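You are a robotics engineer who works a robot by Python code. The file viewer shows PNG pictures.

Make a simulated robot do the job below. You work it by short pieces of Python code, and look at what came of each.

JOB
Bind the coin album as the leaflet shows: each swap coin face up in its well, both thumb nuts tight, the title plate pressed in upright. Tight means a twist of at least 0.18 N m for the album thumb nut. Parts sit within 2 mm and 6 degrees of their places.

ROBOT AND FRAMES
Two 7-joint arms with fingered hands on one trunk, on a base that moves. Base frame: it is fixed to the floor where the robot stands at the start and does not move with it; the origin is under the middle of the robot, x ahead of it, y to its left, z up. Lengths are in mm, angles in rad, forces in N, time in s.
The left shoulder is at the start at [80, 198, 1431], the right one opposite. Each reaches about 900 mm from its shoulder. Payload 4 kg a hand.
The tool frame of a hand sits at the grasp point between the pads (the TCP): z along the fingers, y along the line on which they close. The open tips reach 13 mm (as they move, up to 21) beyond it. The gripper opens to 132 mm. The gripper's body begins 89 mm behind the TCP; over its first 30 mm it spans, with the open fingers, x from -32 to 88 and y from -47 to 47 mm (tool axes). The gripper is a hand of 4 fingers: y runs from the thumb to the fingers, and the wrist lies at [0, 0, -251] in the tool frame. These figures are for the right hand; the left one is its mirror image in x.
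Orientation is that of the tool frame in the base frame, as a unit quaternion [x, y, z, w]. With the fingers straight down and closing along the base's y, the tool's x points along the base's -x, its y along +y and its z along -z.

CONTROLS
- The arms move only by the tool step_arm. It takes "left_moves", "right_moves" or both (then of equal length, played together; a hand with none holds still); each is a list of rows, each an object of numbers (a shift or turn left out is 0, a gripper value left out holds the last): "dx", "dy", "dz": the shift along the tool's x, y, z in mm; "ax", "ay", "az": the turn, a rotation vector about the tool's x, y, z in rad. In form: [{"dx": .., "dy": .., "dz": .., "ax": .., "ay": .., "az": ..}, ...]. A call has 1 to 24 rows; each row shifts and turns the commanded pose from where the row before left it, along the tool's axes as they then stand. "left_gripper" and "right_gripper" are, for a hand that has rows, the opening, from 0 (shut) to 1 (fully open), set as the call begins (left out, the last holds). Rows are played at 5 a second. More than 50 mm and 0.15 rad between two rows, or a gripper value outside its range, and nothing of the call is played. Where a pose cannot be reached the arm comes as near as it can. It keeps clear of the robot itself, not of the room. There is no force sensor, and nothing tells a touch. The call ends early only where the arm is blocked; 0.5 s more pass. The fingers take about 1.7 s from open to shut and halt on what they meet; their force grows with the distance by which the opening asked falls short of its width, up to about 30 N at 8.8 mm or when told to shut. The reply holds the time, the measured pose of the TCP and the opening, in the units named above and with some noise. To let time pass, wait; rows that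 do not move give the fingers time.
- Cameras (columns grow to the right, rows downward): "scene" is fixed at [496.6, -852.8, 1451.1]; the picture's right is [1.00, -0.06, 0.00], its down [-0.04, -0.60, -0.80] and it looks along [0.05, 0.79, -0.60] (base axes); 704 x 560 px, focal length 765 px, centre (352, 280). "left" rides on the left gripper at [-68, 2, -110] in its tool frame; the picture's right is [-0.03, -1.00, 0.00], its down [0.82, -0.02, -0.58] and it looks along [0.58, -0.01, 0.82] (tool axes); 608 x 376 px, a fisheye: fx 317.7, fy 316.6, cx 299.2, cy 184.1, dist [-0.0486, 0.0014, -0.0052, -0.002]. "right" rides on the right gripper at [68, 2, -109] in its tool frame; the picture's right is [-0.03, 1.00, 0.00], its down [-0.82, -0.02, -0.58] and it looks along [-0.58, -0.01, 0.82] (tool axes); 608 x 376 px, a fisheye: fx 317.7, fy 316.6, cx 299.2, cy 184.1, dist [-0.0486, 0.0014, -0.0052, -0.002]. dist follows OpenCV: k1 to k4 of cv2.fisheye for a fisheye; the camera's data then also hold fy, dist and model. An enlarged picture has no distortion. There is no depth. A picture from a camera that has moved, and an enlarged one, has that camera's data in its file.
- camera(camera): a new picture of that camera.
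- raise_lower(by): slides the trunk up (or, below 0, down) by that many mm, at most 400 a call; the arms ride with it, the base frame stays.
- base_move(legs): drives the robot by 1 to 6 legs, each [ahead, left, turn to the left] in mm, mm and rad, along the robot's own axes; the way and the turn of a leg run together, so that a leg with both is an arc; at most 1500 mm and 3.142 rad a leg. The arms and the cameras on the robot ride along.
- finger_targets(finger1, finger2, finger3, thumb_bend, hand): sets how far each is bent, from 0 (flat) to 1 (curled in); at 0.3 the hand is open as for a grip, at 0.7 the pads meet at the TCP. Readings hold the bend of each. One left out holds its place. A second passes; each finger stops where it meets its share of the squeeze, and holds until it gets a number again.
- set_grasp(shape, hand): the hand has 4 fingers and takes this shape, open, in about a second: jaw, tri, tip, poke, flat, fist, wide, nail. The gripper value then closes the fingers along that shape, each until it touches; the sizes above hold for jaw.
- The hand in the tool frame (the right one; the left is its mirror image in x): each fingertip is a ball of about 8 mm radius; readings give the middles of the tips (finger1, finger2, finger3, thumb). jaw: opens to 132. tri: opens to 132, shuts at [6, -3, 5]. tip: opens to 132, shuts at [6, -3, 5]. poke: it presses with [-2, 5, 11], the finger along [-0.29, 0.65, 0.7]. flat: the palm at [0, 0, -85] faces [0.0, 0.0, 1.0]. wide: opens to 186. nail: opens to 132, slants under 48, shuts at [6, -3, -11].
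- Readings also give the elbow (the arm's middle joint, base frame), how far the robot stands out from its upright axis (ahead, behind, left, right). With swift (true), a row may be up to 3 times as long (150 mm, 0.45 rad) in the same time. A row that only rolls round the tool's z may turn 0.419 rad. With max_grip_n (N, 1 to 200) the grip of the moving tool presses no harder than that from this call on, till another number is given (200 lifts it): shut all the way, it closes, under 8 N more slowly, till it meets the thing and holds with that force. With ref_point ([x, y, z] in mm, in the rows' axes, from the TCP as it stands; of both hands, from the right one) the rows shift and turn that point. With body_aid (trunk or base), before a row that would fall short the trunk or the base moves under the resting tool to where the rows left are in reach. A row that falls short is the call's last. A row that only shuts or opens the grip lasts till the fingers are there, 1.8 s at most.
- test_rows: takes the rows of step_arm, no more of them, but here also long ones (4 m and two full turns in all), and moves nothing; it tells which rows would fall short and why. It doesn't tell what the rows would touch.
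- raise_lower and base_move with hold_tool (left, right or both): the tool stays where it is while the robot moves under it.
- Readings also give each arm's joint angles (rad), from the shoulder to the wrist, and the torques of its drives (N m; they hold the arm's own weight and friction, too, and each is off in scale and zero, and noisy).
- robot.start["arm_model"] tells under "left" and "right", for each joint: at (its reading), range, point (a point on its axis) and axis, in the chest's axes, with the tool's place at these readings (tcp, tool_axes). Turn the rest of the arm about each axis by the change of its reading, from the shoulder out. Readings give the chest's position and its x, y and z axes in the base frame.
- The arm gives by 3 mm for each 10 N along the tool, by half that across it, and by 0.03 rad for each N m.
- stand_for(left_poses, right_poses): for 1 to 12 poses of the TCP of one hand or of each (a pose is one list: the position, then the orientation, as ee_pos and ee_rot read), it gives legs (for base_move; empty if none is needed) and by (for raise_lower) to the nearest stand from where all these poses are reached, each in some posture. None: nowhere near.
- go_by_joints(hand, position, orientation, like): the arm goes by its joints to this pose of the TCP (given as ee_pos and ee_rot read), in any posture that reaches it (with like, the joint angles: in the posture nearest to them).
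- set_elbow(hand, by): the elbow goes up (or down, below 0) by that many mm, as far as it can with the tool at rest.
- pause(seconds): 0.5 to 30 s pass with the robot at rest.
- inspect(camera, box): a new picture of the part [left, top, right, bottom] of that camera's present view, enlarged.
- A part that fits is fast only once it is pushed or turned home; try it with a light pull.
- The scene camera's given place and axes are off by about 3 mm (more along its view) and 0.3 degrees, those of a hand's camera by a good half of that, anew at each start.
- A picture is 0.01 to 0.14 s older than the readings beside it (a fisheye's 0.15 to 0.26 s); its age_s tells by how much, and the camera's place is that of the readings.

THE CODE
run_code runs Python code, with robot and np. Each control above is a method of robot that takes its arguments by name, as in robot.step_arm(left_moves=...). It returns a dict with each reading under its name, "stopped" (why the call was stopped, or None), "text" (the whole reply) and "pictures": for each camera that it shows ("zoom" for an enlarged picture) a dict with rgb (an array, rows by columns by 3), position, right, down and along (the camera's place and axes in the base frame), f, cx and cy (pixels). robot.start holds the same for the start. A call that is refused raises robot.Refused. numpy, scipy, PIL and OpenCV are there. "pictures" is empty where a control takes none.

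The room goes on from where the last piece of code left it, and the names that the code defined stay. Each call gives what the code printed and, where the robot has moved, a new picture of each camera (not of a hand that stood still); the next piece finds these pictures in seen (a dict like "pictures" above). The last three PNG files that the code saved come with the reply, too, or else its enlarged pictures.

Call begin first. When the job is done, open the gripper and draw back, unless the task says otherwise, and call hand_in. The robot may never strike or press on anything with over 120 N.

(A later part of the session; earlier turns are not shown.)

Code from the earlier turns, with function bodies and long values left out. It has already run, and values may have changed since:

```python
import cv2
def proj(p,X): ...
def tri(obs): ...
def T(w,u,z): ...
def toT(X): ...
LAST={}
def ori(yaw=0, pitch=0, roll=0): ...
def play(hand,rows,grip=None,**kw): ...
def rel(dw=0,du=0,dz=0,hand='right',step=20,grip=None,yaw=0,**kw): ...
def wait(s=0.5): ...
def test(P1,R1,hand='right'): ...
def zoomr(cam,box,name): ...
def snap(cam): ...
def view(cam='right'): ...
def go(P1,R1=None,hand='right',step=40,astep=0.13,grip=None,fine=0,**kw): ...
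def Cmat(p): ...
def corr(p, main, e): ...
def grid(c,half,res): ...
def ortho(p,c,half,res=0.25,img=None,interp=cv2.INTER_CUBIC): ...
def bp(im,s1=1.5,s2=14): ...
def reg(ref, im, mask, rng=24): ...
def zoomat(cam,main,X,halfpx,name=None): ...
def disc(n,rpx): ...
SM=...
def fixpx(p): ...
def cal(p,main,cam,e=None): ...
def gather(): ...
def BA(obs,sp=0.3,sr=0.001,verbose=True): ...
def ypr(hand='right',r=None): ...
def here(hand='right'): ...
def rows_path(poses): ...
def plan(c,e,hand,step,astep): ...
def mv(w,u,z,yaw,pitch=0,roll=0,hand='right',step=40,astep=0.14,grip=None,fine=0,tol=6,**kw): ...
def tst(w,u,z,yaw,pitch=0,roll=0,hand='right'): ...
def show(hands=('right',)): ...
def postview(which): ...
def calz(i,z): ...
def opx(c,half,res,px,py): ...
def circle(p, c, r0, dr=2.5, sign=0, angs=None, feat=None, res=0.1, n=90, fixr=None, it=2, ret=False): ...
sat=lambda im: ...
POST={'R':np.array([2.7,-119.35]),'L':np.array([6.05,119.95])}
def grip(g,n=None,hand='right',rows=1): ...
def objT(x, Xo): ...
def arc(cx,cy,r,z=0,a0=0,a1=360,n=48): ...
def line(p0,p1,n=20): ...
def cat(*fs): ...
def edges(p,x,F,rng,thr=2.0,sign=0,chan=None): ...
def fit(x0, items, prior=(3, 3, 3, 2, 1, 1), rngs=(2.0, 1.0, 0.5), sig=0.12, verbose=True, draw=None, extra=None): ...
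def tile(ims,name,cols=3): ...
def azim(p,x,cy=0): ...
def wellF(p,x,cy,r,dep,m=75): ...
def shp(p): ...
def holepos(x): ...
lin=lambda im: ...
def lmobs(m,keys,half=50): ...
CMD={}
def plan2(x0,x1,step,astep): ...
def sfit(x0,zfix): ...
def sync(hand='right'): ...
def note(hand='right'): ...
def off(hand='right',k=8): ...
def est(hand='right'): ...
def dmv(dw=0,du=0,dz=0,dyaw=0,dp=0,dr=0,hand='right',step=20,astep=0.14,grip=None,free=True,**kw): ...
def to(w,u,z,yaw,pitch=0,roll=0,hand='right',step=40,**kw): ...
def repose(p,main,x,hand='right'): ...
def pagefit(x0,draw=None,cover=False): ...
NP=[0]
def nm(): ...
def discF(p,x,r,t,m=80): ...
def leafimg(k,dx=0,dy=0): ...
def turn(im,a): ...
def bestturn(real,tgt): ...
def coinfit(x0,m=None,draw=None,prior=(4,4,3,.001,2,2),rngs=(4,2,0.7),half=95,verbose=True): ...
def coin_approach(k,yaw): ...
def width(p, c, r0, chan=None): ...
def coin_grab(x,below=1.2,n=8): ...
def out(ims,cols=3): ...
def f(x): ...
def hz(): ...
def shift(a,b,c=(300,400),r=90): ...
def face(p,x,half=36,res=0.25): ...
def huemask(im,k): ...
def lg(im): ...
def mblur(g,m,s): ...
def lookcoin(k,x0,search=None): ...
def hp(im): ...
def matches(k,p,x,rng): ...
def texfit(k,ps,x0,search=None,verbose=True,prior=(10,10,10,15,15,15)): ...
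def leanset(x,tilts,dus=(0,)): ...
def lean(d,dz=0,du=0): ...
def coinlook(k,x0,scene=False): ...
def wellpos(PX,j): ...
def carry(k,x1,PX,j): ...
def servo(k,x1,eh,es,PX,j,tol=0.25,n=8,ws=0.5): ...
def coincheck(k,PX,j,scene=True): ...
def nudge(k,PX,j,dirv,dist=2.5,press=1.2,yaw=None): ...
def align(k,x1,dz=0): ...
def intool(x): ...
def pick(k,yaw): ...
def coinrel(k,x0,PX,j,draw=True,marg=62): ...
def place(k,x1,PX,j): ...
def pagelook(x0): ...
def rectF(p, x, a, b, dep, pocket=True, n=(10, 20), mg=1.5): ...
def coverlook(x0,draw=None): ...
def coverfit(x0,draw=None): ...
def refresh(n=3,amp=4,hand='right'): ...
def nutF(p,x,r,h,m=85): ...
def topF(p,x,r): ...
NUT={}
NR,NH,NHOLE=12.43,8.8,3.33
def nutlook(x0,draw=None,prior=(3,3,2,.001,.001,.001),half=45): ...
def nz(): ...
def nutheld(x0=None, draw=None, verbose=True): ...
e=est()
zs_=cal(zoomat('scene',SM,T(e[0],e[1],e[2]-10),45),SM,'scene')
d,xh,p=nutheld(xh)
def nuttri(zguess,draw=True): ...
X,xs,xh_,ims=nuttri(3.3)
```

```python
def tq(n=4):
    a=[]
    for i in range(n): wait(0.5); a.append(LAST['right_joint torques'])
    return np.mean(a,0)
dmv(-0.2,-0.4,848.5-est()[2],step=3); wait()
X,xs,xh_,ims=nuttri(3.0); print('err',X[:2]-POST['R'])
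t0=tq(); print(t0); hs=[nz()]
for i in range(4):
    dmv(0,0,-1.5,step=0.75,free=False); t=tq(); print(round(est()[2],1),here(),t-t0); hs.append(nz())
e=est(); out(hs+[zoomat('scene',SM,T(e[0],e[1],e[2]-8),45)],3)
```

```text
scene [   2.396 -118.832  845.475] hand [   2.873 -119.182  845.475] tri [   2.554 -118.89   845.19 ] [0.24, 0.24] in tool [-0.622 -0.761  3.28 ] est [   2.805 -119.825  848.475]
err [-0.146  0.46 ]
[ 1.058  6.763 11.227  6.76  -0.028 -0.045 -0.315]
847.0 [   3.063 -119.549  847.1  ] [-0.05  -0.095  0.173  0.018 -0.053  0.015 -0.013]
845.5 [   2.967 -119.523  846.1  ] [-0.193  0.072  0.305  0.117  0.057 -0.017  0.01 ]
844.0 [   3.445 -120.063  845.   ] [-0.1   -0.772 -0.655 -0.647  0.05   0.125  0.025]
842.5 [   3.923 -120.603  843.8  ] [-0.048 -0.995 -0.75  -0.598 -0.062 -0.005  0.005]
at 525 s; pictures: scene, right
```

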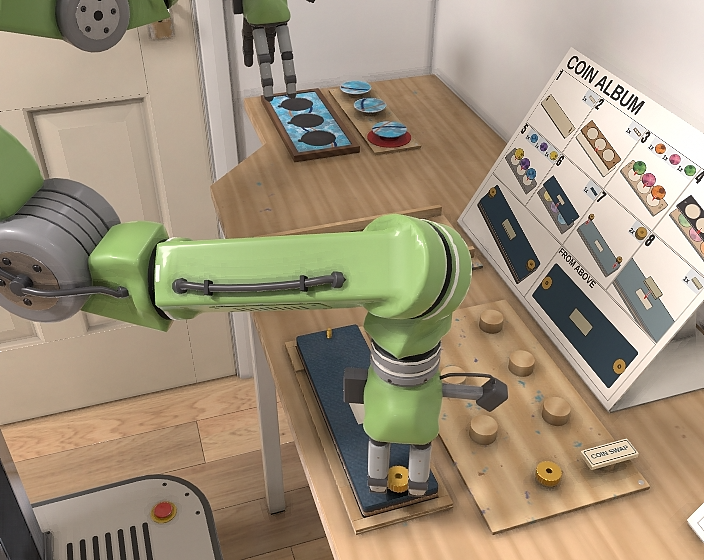

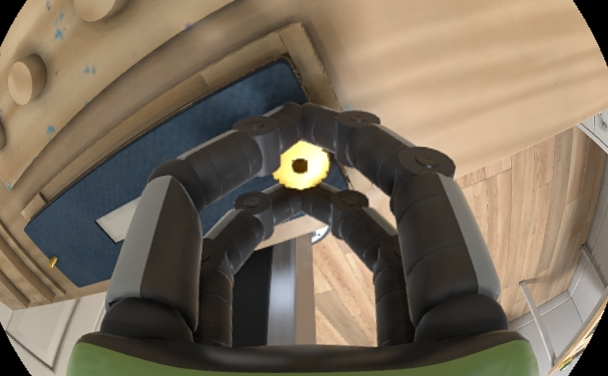

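View /workdir/runs/start0/o064.png

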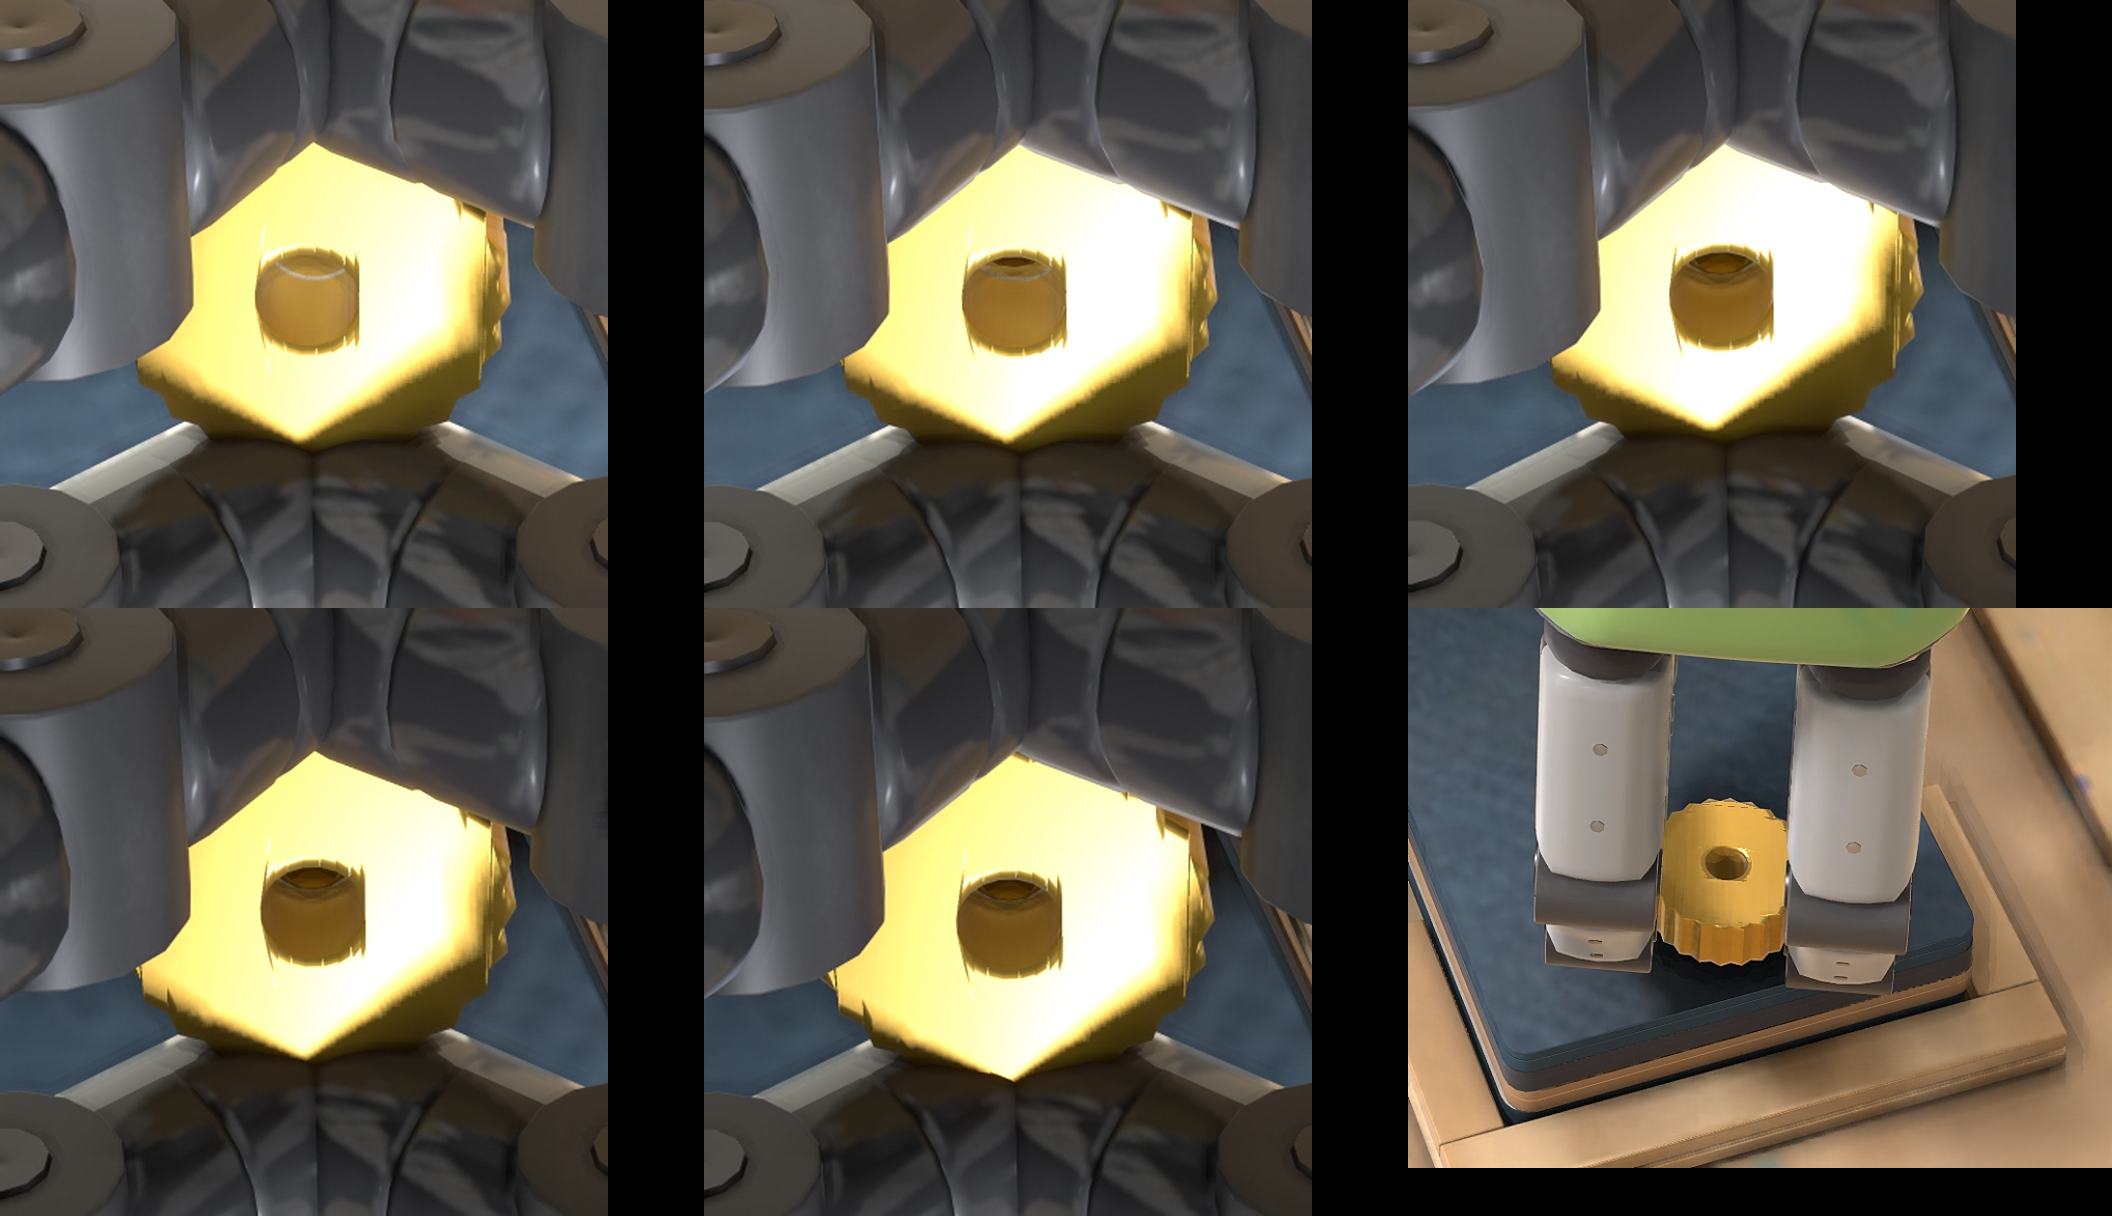

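```python
gold=lambda im:im[...,0]-im[...,2]
def nutz(k,z0,draw=False,m=42,rngs=(2.5,1.2,0.8)):
    ps=cal(zoomat('scene',SM,T(*POST[k],z0),45),SM,'scene'); x0=np.array([*POST[k],z0,0,0,0]); a=azim(ps,x0)
    F=cat(arc(0,0,NR,0,a+180-m,a+180+m,60),arc(0,0,NR,-NH,a-m,a+m,60))
    x=fit(x0,[(ps,F,dict(chan=gold,sign=-1))],prior=(.001,.001,5,.001,.001,.001),rngs=rngs,sig=0.3,verbose=False)
    im=ps['rgb'].copy()
    for q in proj(ps,objT(x,F[0])): cv2.circle(im,(int(round(q[0]*16)),int(round(q[1]*16))),16,(255,0,0),-1,cv2.LINE_AA,4)
    return x[2],im
z0,i0=nutz('R',842); print('nut top',z0)
def spin(deg,dz=0,astep=0.3,log=False,free=False):
    n=max(1,int(np.ceil(np.radians(abs(deg))/astep)))
    if dz: return dmv(0,0,dz,deg,astep=0.14,free=free)
    r=play('right',[dict(az=float(-np.radians(deg)/n))]*n); CMD['right'][3]+=deg
    ex=[(k,r[k]) for k in r if k not in robot.start and k!='pictures' and 'allow a turn' not in k]
    if ex or r.get('stopped'): print(ex); raise RuntimeError('short')
    return r
for i in range(4):
    spin(-45,astep=0.14); print(ypr(),here(),np.array(LAST['right_joint torques'])-t0)
wait(); z1,i1=nutz('R',z0-0.5); print('nut top',z1); out([i0,i1,nz()])
```

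```text
nut top 841.8459992093282
[110.943   0.311   0.356] [   2.859 -120.322  843.2  ] [ 0.312 -0.293 -0.607 -0.59  -0.173 -0.135  0.025]
[65.793  0.397 -0.114] [   3.175 -120.302  843.3  ] [ 0.232  0.058 -0.717 -0.17  -0.372 -0.285 -0.015]
[20.728  0.288 -0.148] [   2.885 -120.226  843.3  ] [-0.308 -0.942 -0.907 -0.77  -0.372  0.065 -0.005]
[-24.442   0.105  -0.124] [   3.052 -120.373  843.5  ] [ 0.032  0.518 -0.727 -0.16  -0.203  0.095  0.025]
nut top 840.2452245791955
at 532 s; pictures: scene, right
```

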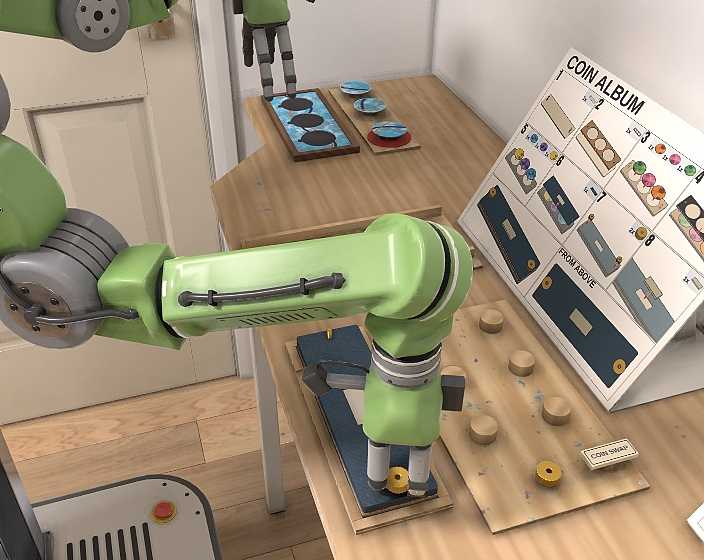

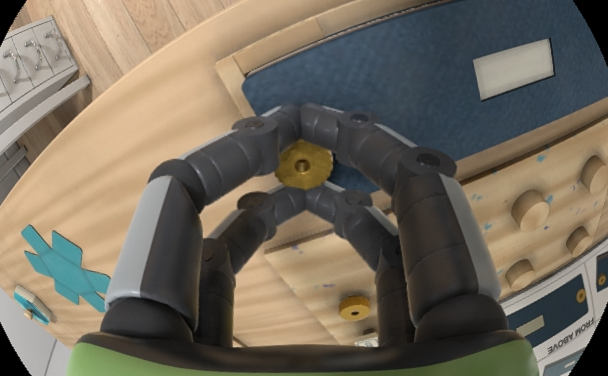

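```python
def out(ims,cols=2):
    ims=[im['rgb'] if isinstance(im,dict) else im for im in ims]
    cols=max(1,min(cols,1990//max(i.shape[1] for i in ims))); NP[0]+=1; tile(ims,'o%03d.png'%NP[0],cols)
h1=nz()
dmv(0,0,-1,free=False)
spin(-90,astep=0.2); wait(); print(ypr(),here(),np.array(LAST['right_joint torques'])-t0,LAST['right_joint angles'])
out([i0,i1,h1,nz()])
```

```text
[-114.045   -0.323    0.026] [   1.44 -119.43  841.6 ] [-0.168 -0.183 -2.407 -0.67   0.228  0.255 -0.035] [0.496, -0.117, 0.323, 1.669, 2.232, 2.391, 2.164]
at 535 s; pictures: scene, right, o066.png
```

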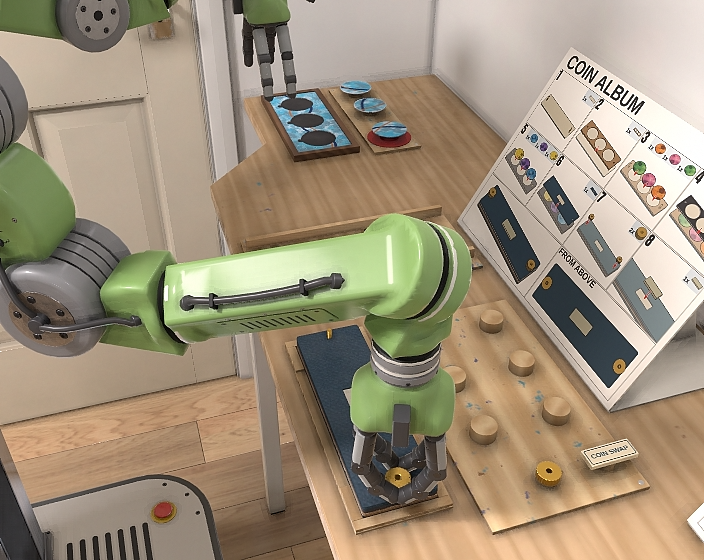

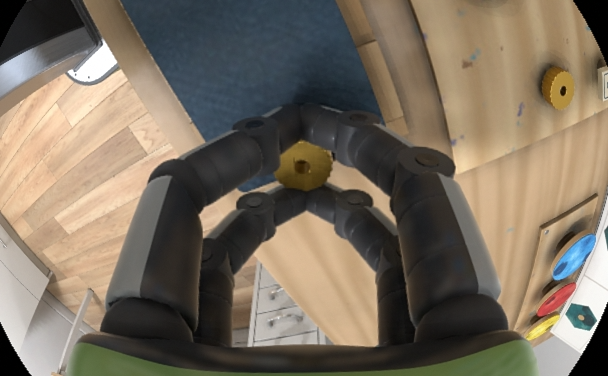

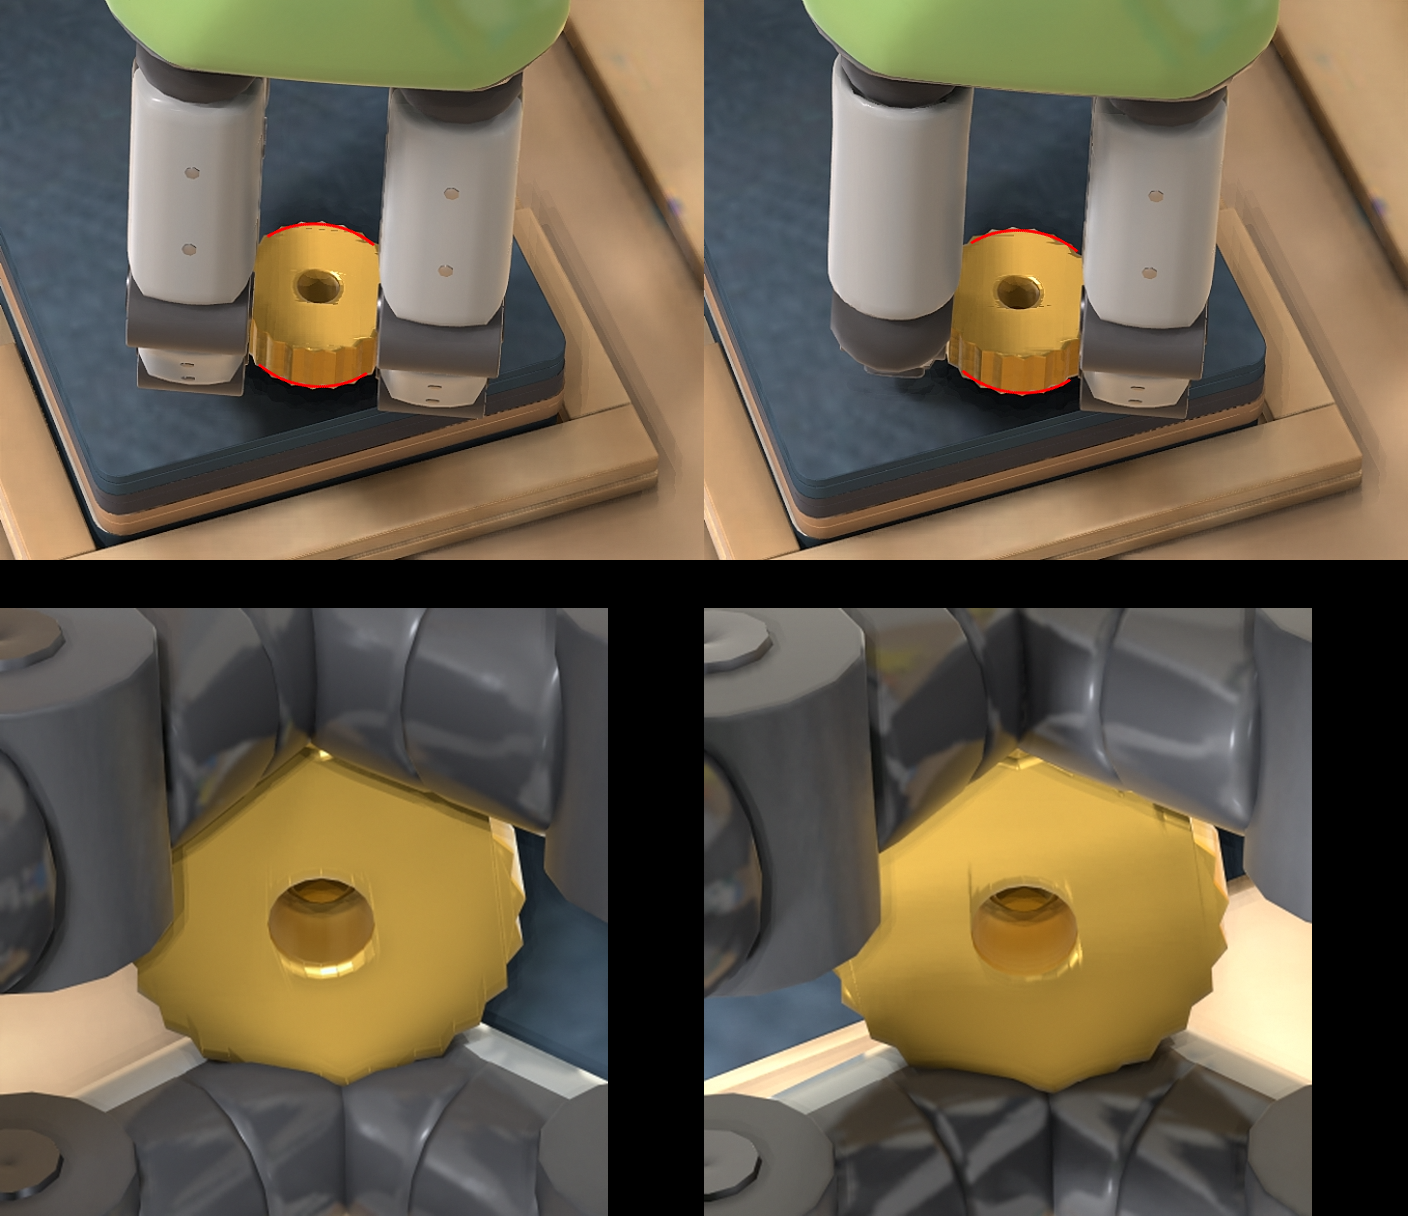

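```python
def holez(k,z0):
    ps=cal(zoomat('scene',SM,T(*POST[k],835),45),SM,'scene'); x0=np.array([*POST[k],z0,0,0,0])
    x=fit(x0,[(ps,arc(0,0,NHOLE,0,n=36),dict(sign=1))],prior=(.001,.001,5,.001,.001,.001),rngs=(2,1,0.5),verbose=False)
    return x[2],ps
za,pa=holez('R',840); dmv(0,0,3.5,step=1,free=False); ta=tq(2); zb,pb=holez('R',840.5); print(za,zb,ta-t0,here())
out([pa,pb,nz()])
```

```text
840.1970239696884 841.9481682099846 [ 0.643  2.142 -0.293  0.75  -0.513 -0.41   0.025] [   2.967 -119.523  844.8  ]
at 538 s; pictures: scene, o067.png
```

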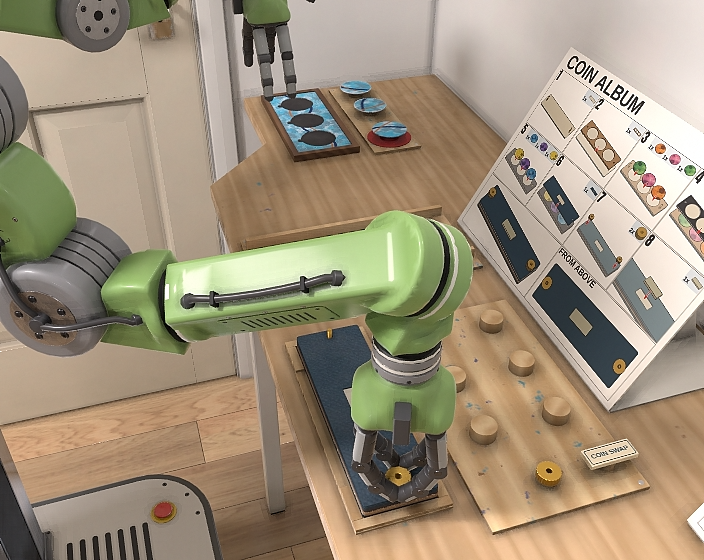

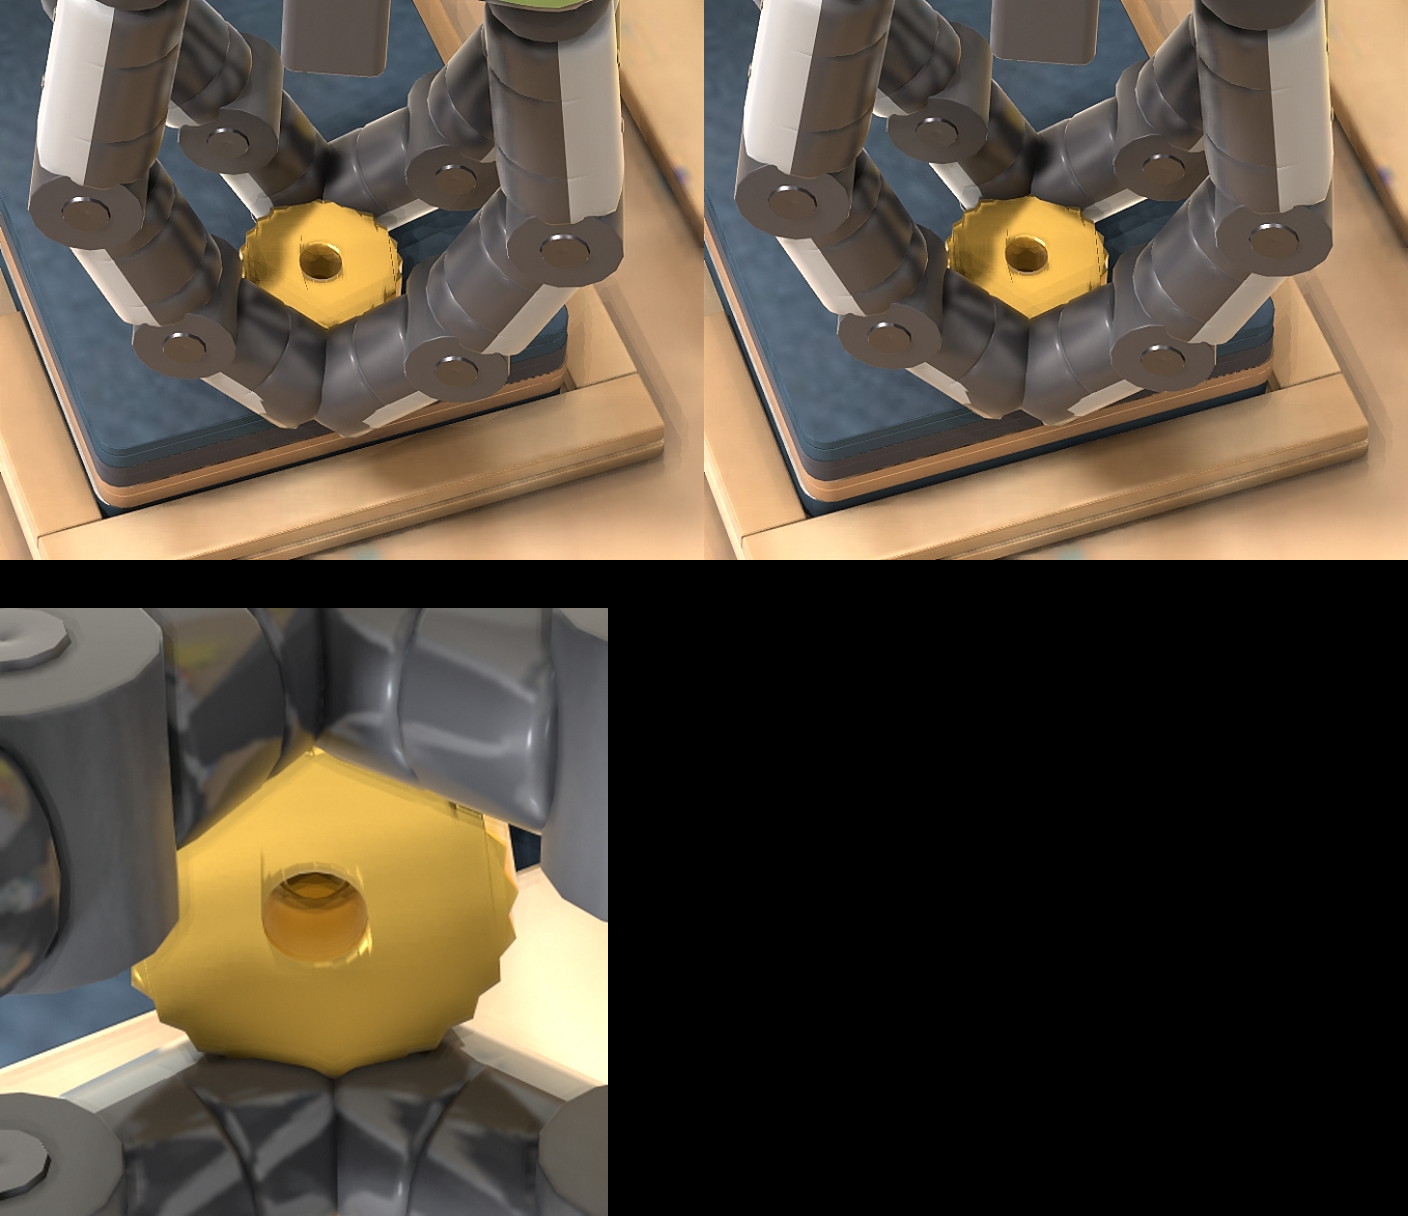

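```python
dmv(0,0,-3,step=1,free=False); wait()
grip(22/132); wait()
spin(155.7-CMD['right'][3]-off()[3],astep=0.4); refresh(2,2); show()
z0,i0=nutz('R',840); print('nut top',z0)
ZMIN=823.2+15.6
def center(k,z):
    e=est(); dmv(POST[k][0]-e[0],POST[k][1]-e[1],z-e[2],0,-e[4],-e[5],step=3)
def stroke(k,ztop,pitch,y0=175,y1=-145,n=12,log=True):
    spin(y0-est()[3],astep=0.4)
    dz=pitch*(y0-y1)/360; center(k,max(ztop+2.5,ZMIN+dz))
    grip(0,n); wait(0.5); T7=[]
    for i in range(4):
        spin((y1-y0)/4,astep=0.35); T7.append(LAST['right_joint torques'][6]); dmv(0,0,-dz/4,free=False)
    wait(0.5); T7.append(LAST['right_joint torques'][6]); q=LAST['right_joint angles'][6]
    grip(22/132); spin(155.7-est()[3],astep=0.4); wait()
    z,im=nutz(k,ztop-dz); print('nut top',round(z,2),'sank',round(ztop-z,2),'T7',T7,'q7',q); return z,im
z1,i1=stroke('R',z0,1.0); out([i0,i1])
```

```text
off [-0.374  1.924 -1.506 -0.142 -0.17   0.298] sd [0.751 0.52  0.344] 5
right T [   4.696 -120.808  841.5  ] ypr [155.682  -0.086   0.352] w 22.7 q [ 0.497 -0.393  0.885  1.26   2.37   2.185 -2.41 ] tq [ 1.01  6.67 11.19  6.64 -0.04 -0.06 -0.3 ]
nut top 839.9413838953709
nut top 839.39 sank 0.55 T7 [-0.24, -0.26, -0.34, -0.37, -0.33] q7 2.677
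at 561 s; pictures: scene, right, o068.png
```

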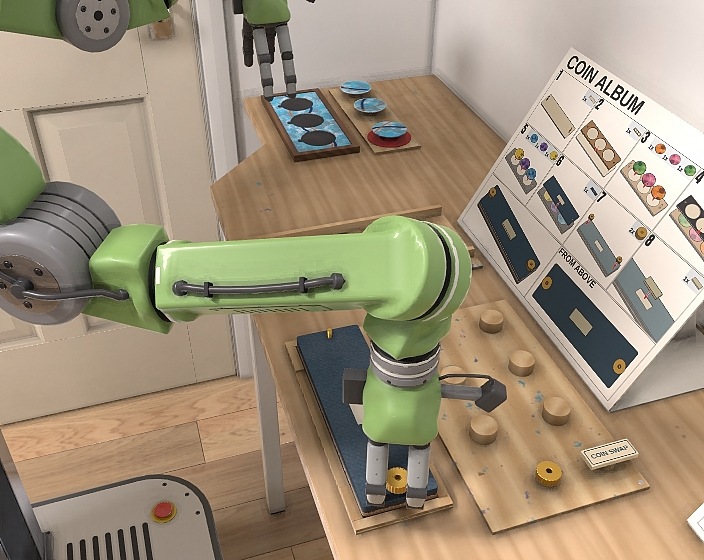

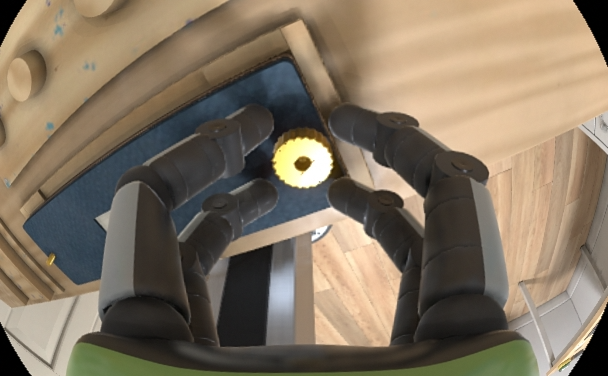

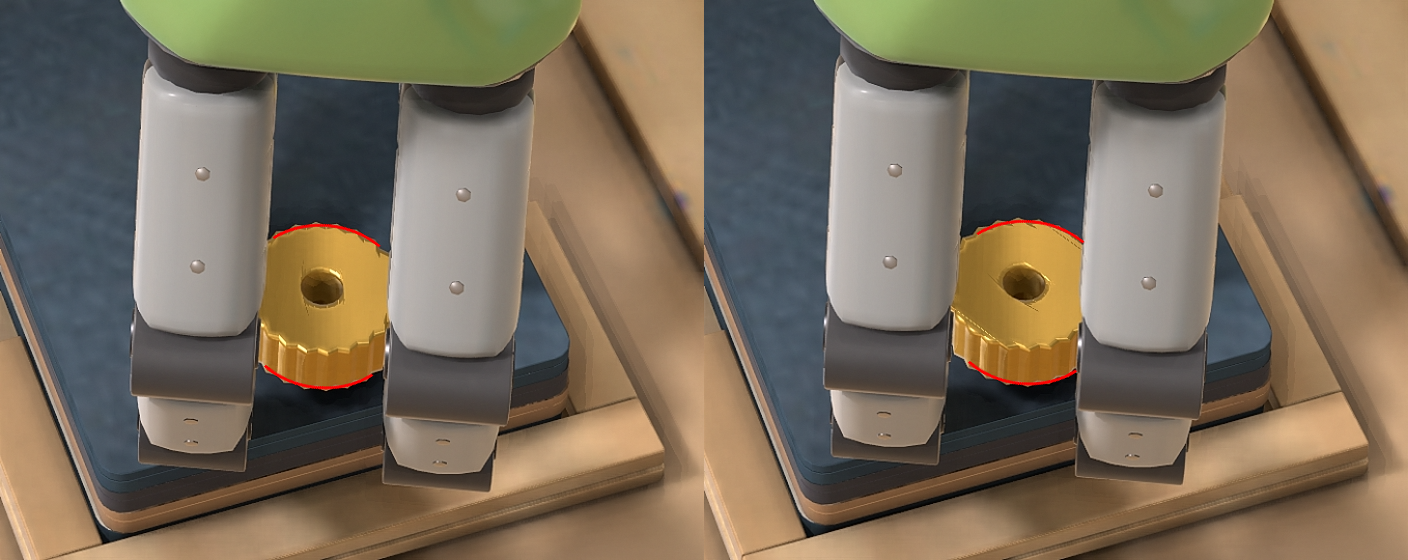

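```python
zs=[z1]; ims=[]
for i in range(3):
    z,im=stroke('R',zs[-1],1.0); zs.append(z); ims.append(im)
out(ims+[nz()])
```

```text
nut top 839.11 sank 0.28 T7 [-0.34, -0.27, -0.34, -0.29, -0.32] q7 2.679
nut top 838.35 sank 0.76 T7 [-0.32, -0.3, -0.24, -0.33, -0.3] q7 2.69
nut top 837.51 sank 0.85 T7 [-0.31, -0.28, -0.28, -0.25, -0.23] q7 2.683
at 607 s; pictures: scene, o069.png
```

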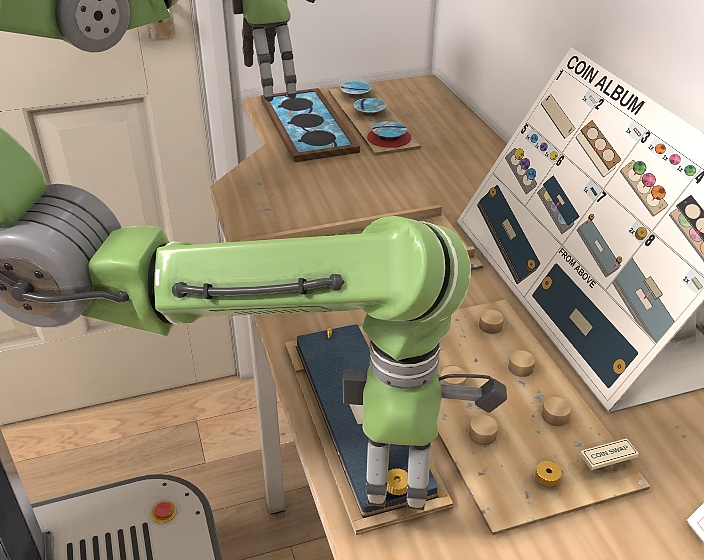

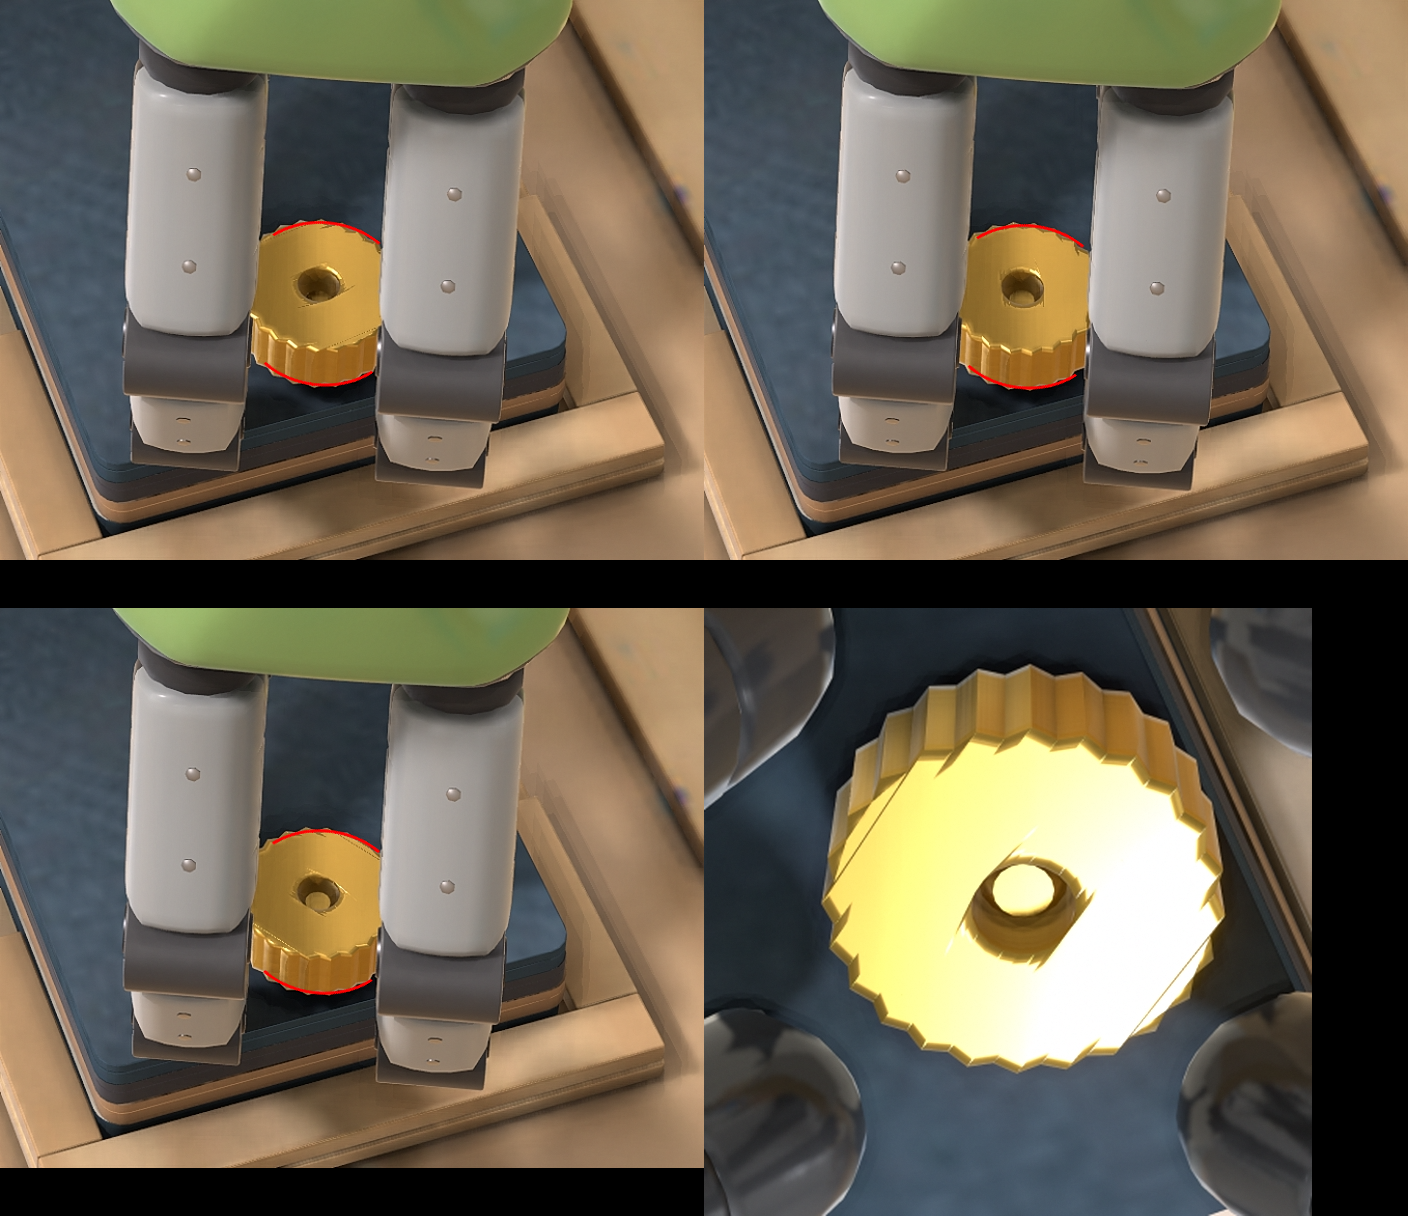

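```python
def stroke(k,ztop,pitch=1.0,y0=175,y1=-145,n=12,parts=4,lim=0.12):
    spin(y0-est()[3],astep=0.4)
    dz=pitch*(y0-y1)/360; low=ztop+2.5<ZMIN+dz
    center(k,max(ztop+2.5,ZMIN+dz))
    grip(0,n); wait(0.5); T7=[]; hit=False
    for i in range(parts):
        spin((y1-y0)/parts,astep=0.35); T7.append(LAST['right_joint torques'][6])
        if T7[-1]>-0.3+lim: hit=True; break
        dmv(0,0,-dz/parts,free=False)
    wait(0.5); T7.append(LAST['right_joint torques'][6]); y=est()[3]
    grip(22/132); spin(155.7-est()[3],astep=0.4); wait()
    z,im=nutz(k,ztop-dz); print('nut top',round(z,2),'sank',round(ztop-z,2),'T7',T7,'end yaw',round(y)); return z,im,hit
ims=[]
for i in range(5):
    z,im,hit=stroke('R',zs[-1]); zs.append(z); ims.append(im)
    if hit: break
out([ims[-1],nz()])
```

```text
nut top 837.47 sank 0.04 T7 [-0.15, -0.23] end yaw 95
at 615 s; pictures: scene, o070.png
```

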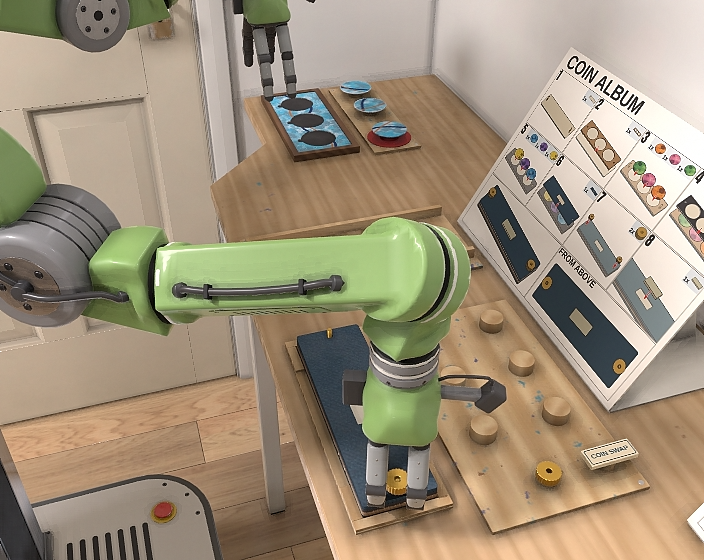

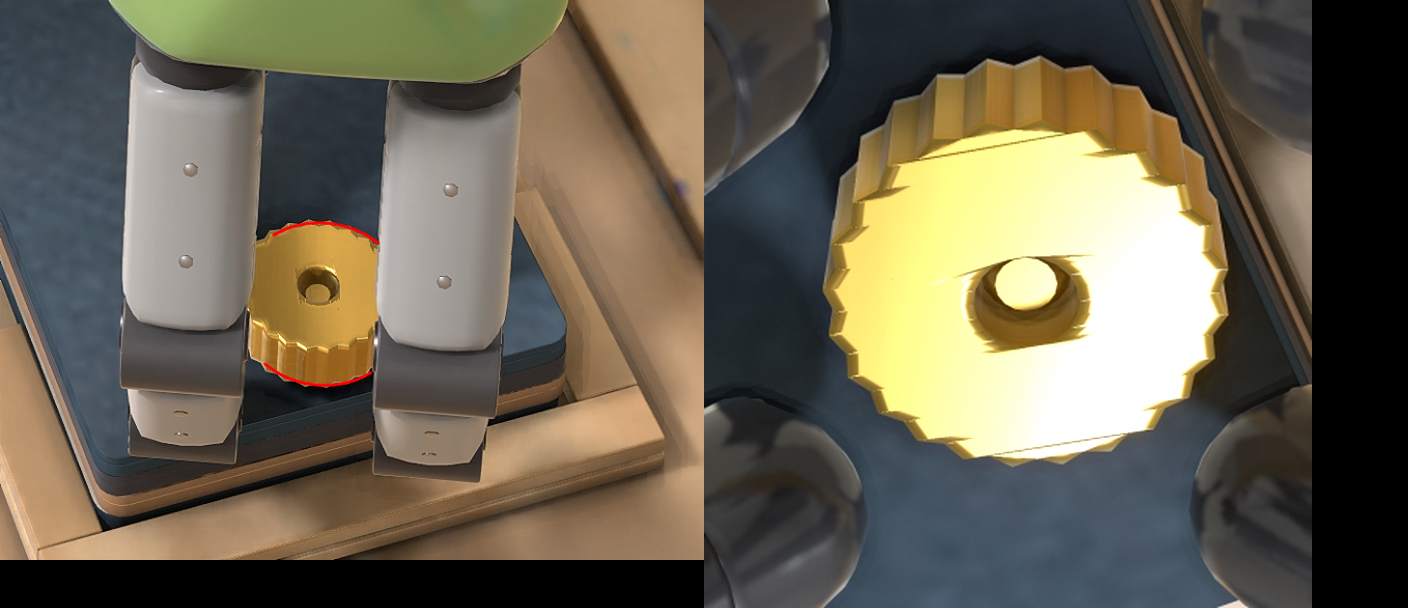

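```python
print(est()); tb=tq(3); print('open',tb)
grip(0,12); t=tq(3); print('closed',t-tb,here(),LAST['right_fingertips'])
ims=[nz(),zoomat('scene',SM,T(*POST['R'],835),45)]
for i in range(4):
    spin(-22.5,astep=0.2); a=LAST['right_joint torques'][6]; t=tq(2); print(round(est()[3]),a-tb[6],t-tb,here())
ims+=[nz(),zoomat('scene',SM,T(*POST['R'],835),45)]
out(ims)
```

```text
[   2.626 -119.243  840.22   155.7     -0.022   -0.005]
open [ 1.067  6.72  10.913  6.66  -0.027 -0.01  -0.293]
closed [-0.3   -0.227  0.093  0.033  0.117  0.183 -0.037] [   3.45  -119.651  839.6  ] [[17.7, 5.9, 5.4], [-17.4, 5.0, 5.7], [-18.4, -5.2, 5.8], [19.5, -5.4, 5.4]]
133 0.05333333333333329 [-0.212 -0.365 -0.098 -0.175  0.057  0.24   0.023] [   3.572 -119.58   839.7  ]
111 -0.026666666666666727 [-0.372 -0.45  -0.403 -0.565  0.072  0.215 -0.012] [   3.302 -119.819  839.7  ]
88 0.06333333333333327 [-0.307  0.055 -0.168  0.16   0.287  0.325  0.043] [   3.496 -119.87   840.   ]
66 0.11333333333333329 [-0.532 -1.05  -1.203 -0.66   0.212  0.345  0.093] [   3.592 -119.895  839.7  ]
at 627 s; pictures: scene, right, o071.png
```

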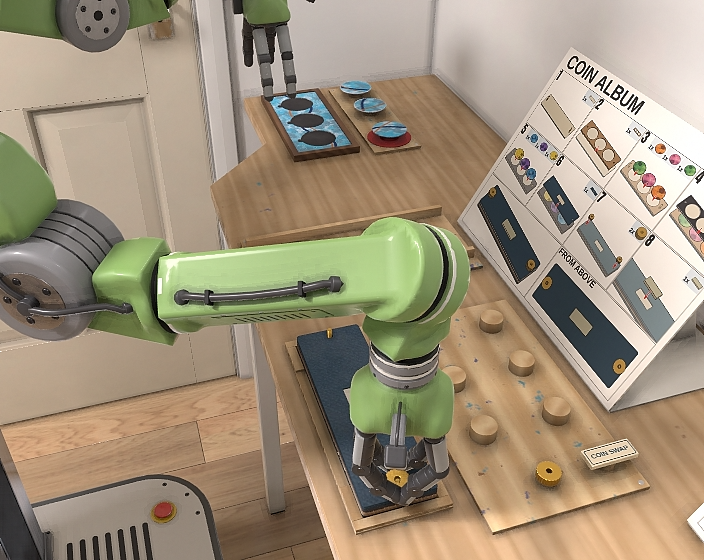

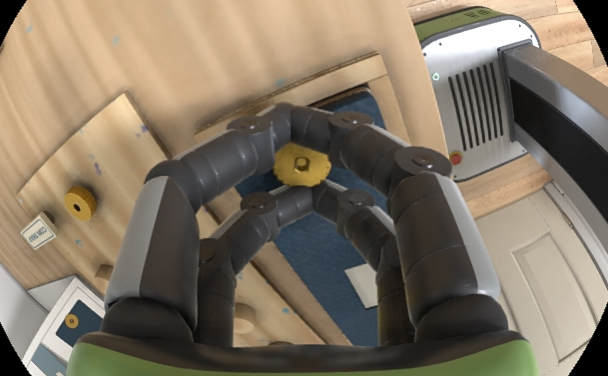

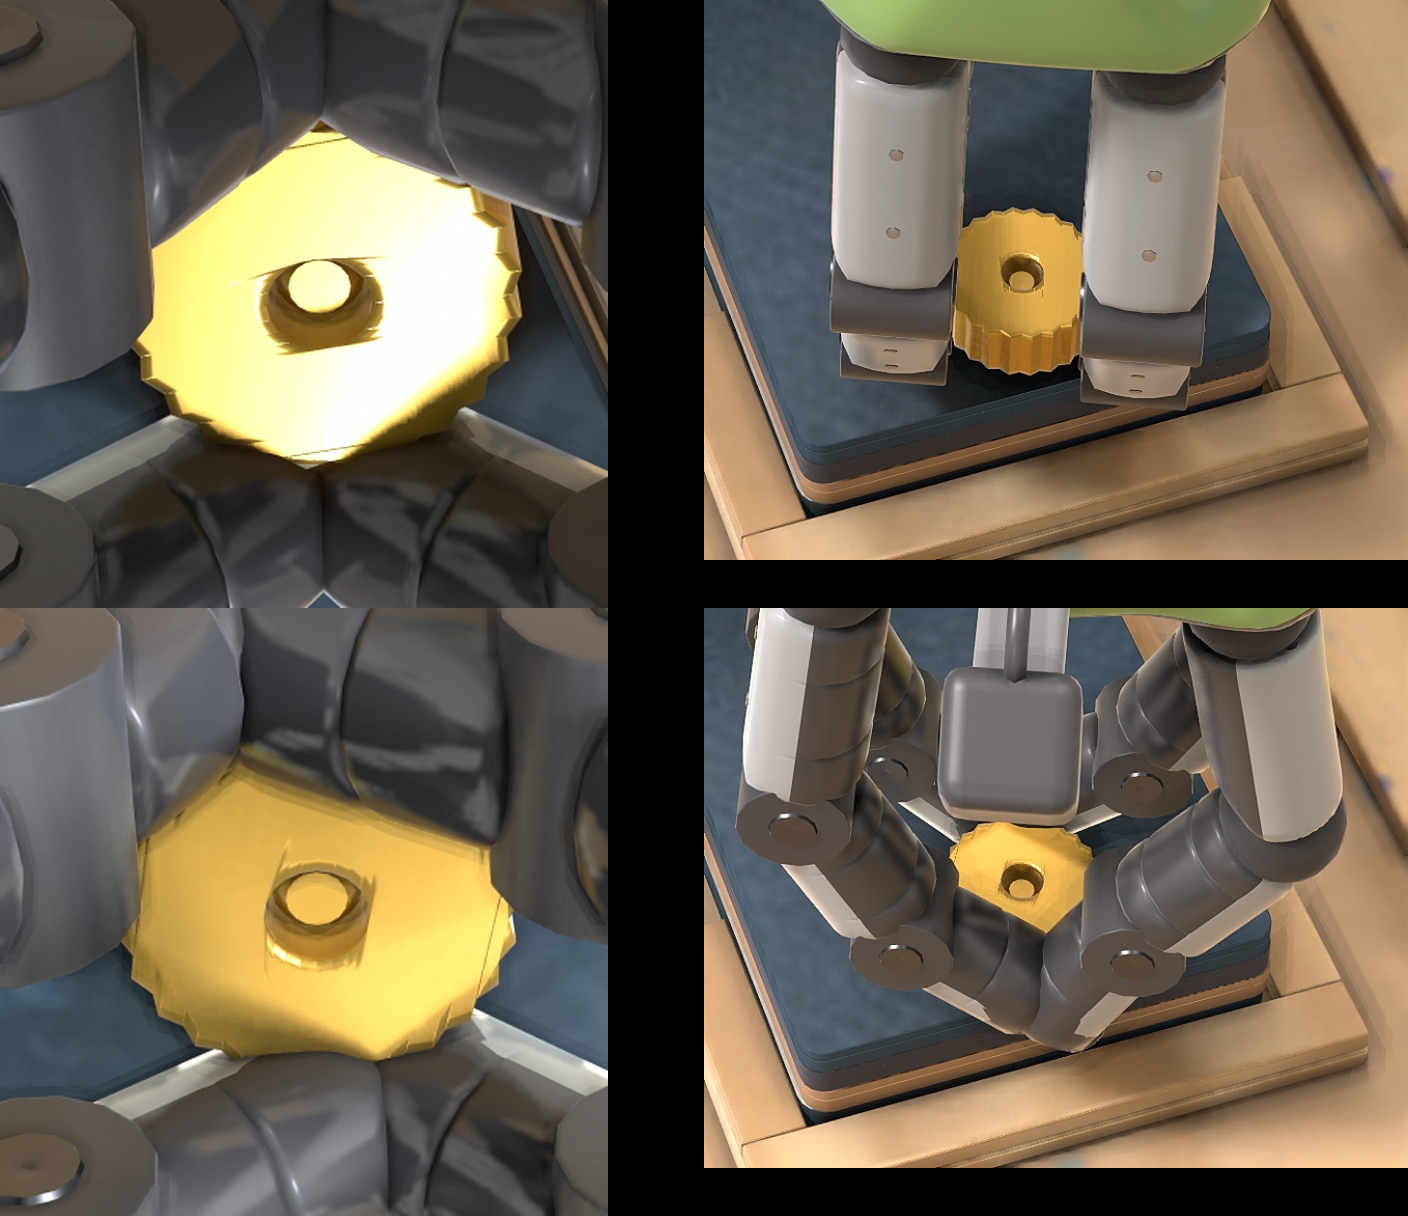

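```python
grip(60/132); dmv(0,0,25,step=10)
to(0,-30,870,-90,step=30); to(-5,20,870,-90,-28,0,step=20); wait(); m=snap('right')
za=repose(zoomat('right',m,T(*POST['R'],828),35),m,est()); zb=repose(zoomat('right',m,T(*NUT['B'])-[0,0,8],35),m,est())
out([za,zb])
```

```text
at 635 s; pictures: scene, right, o072.png
```

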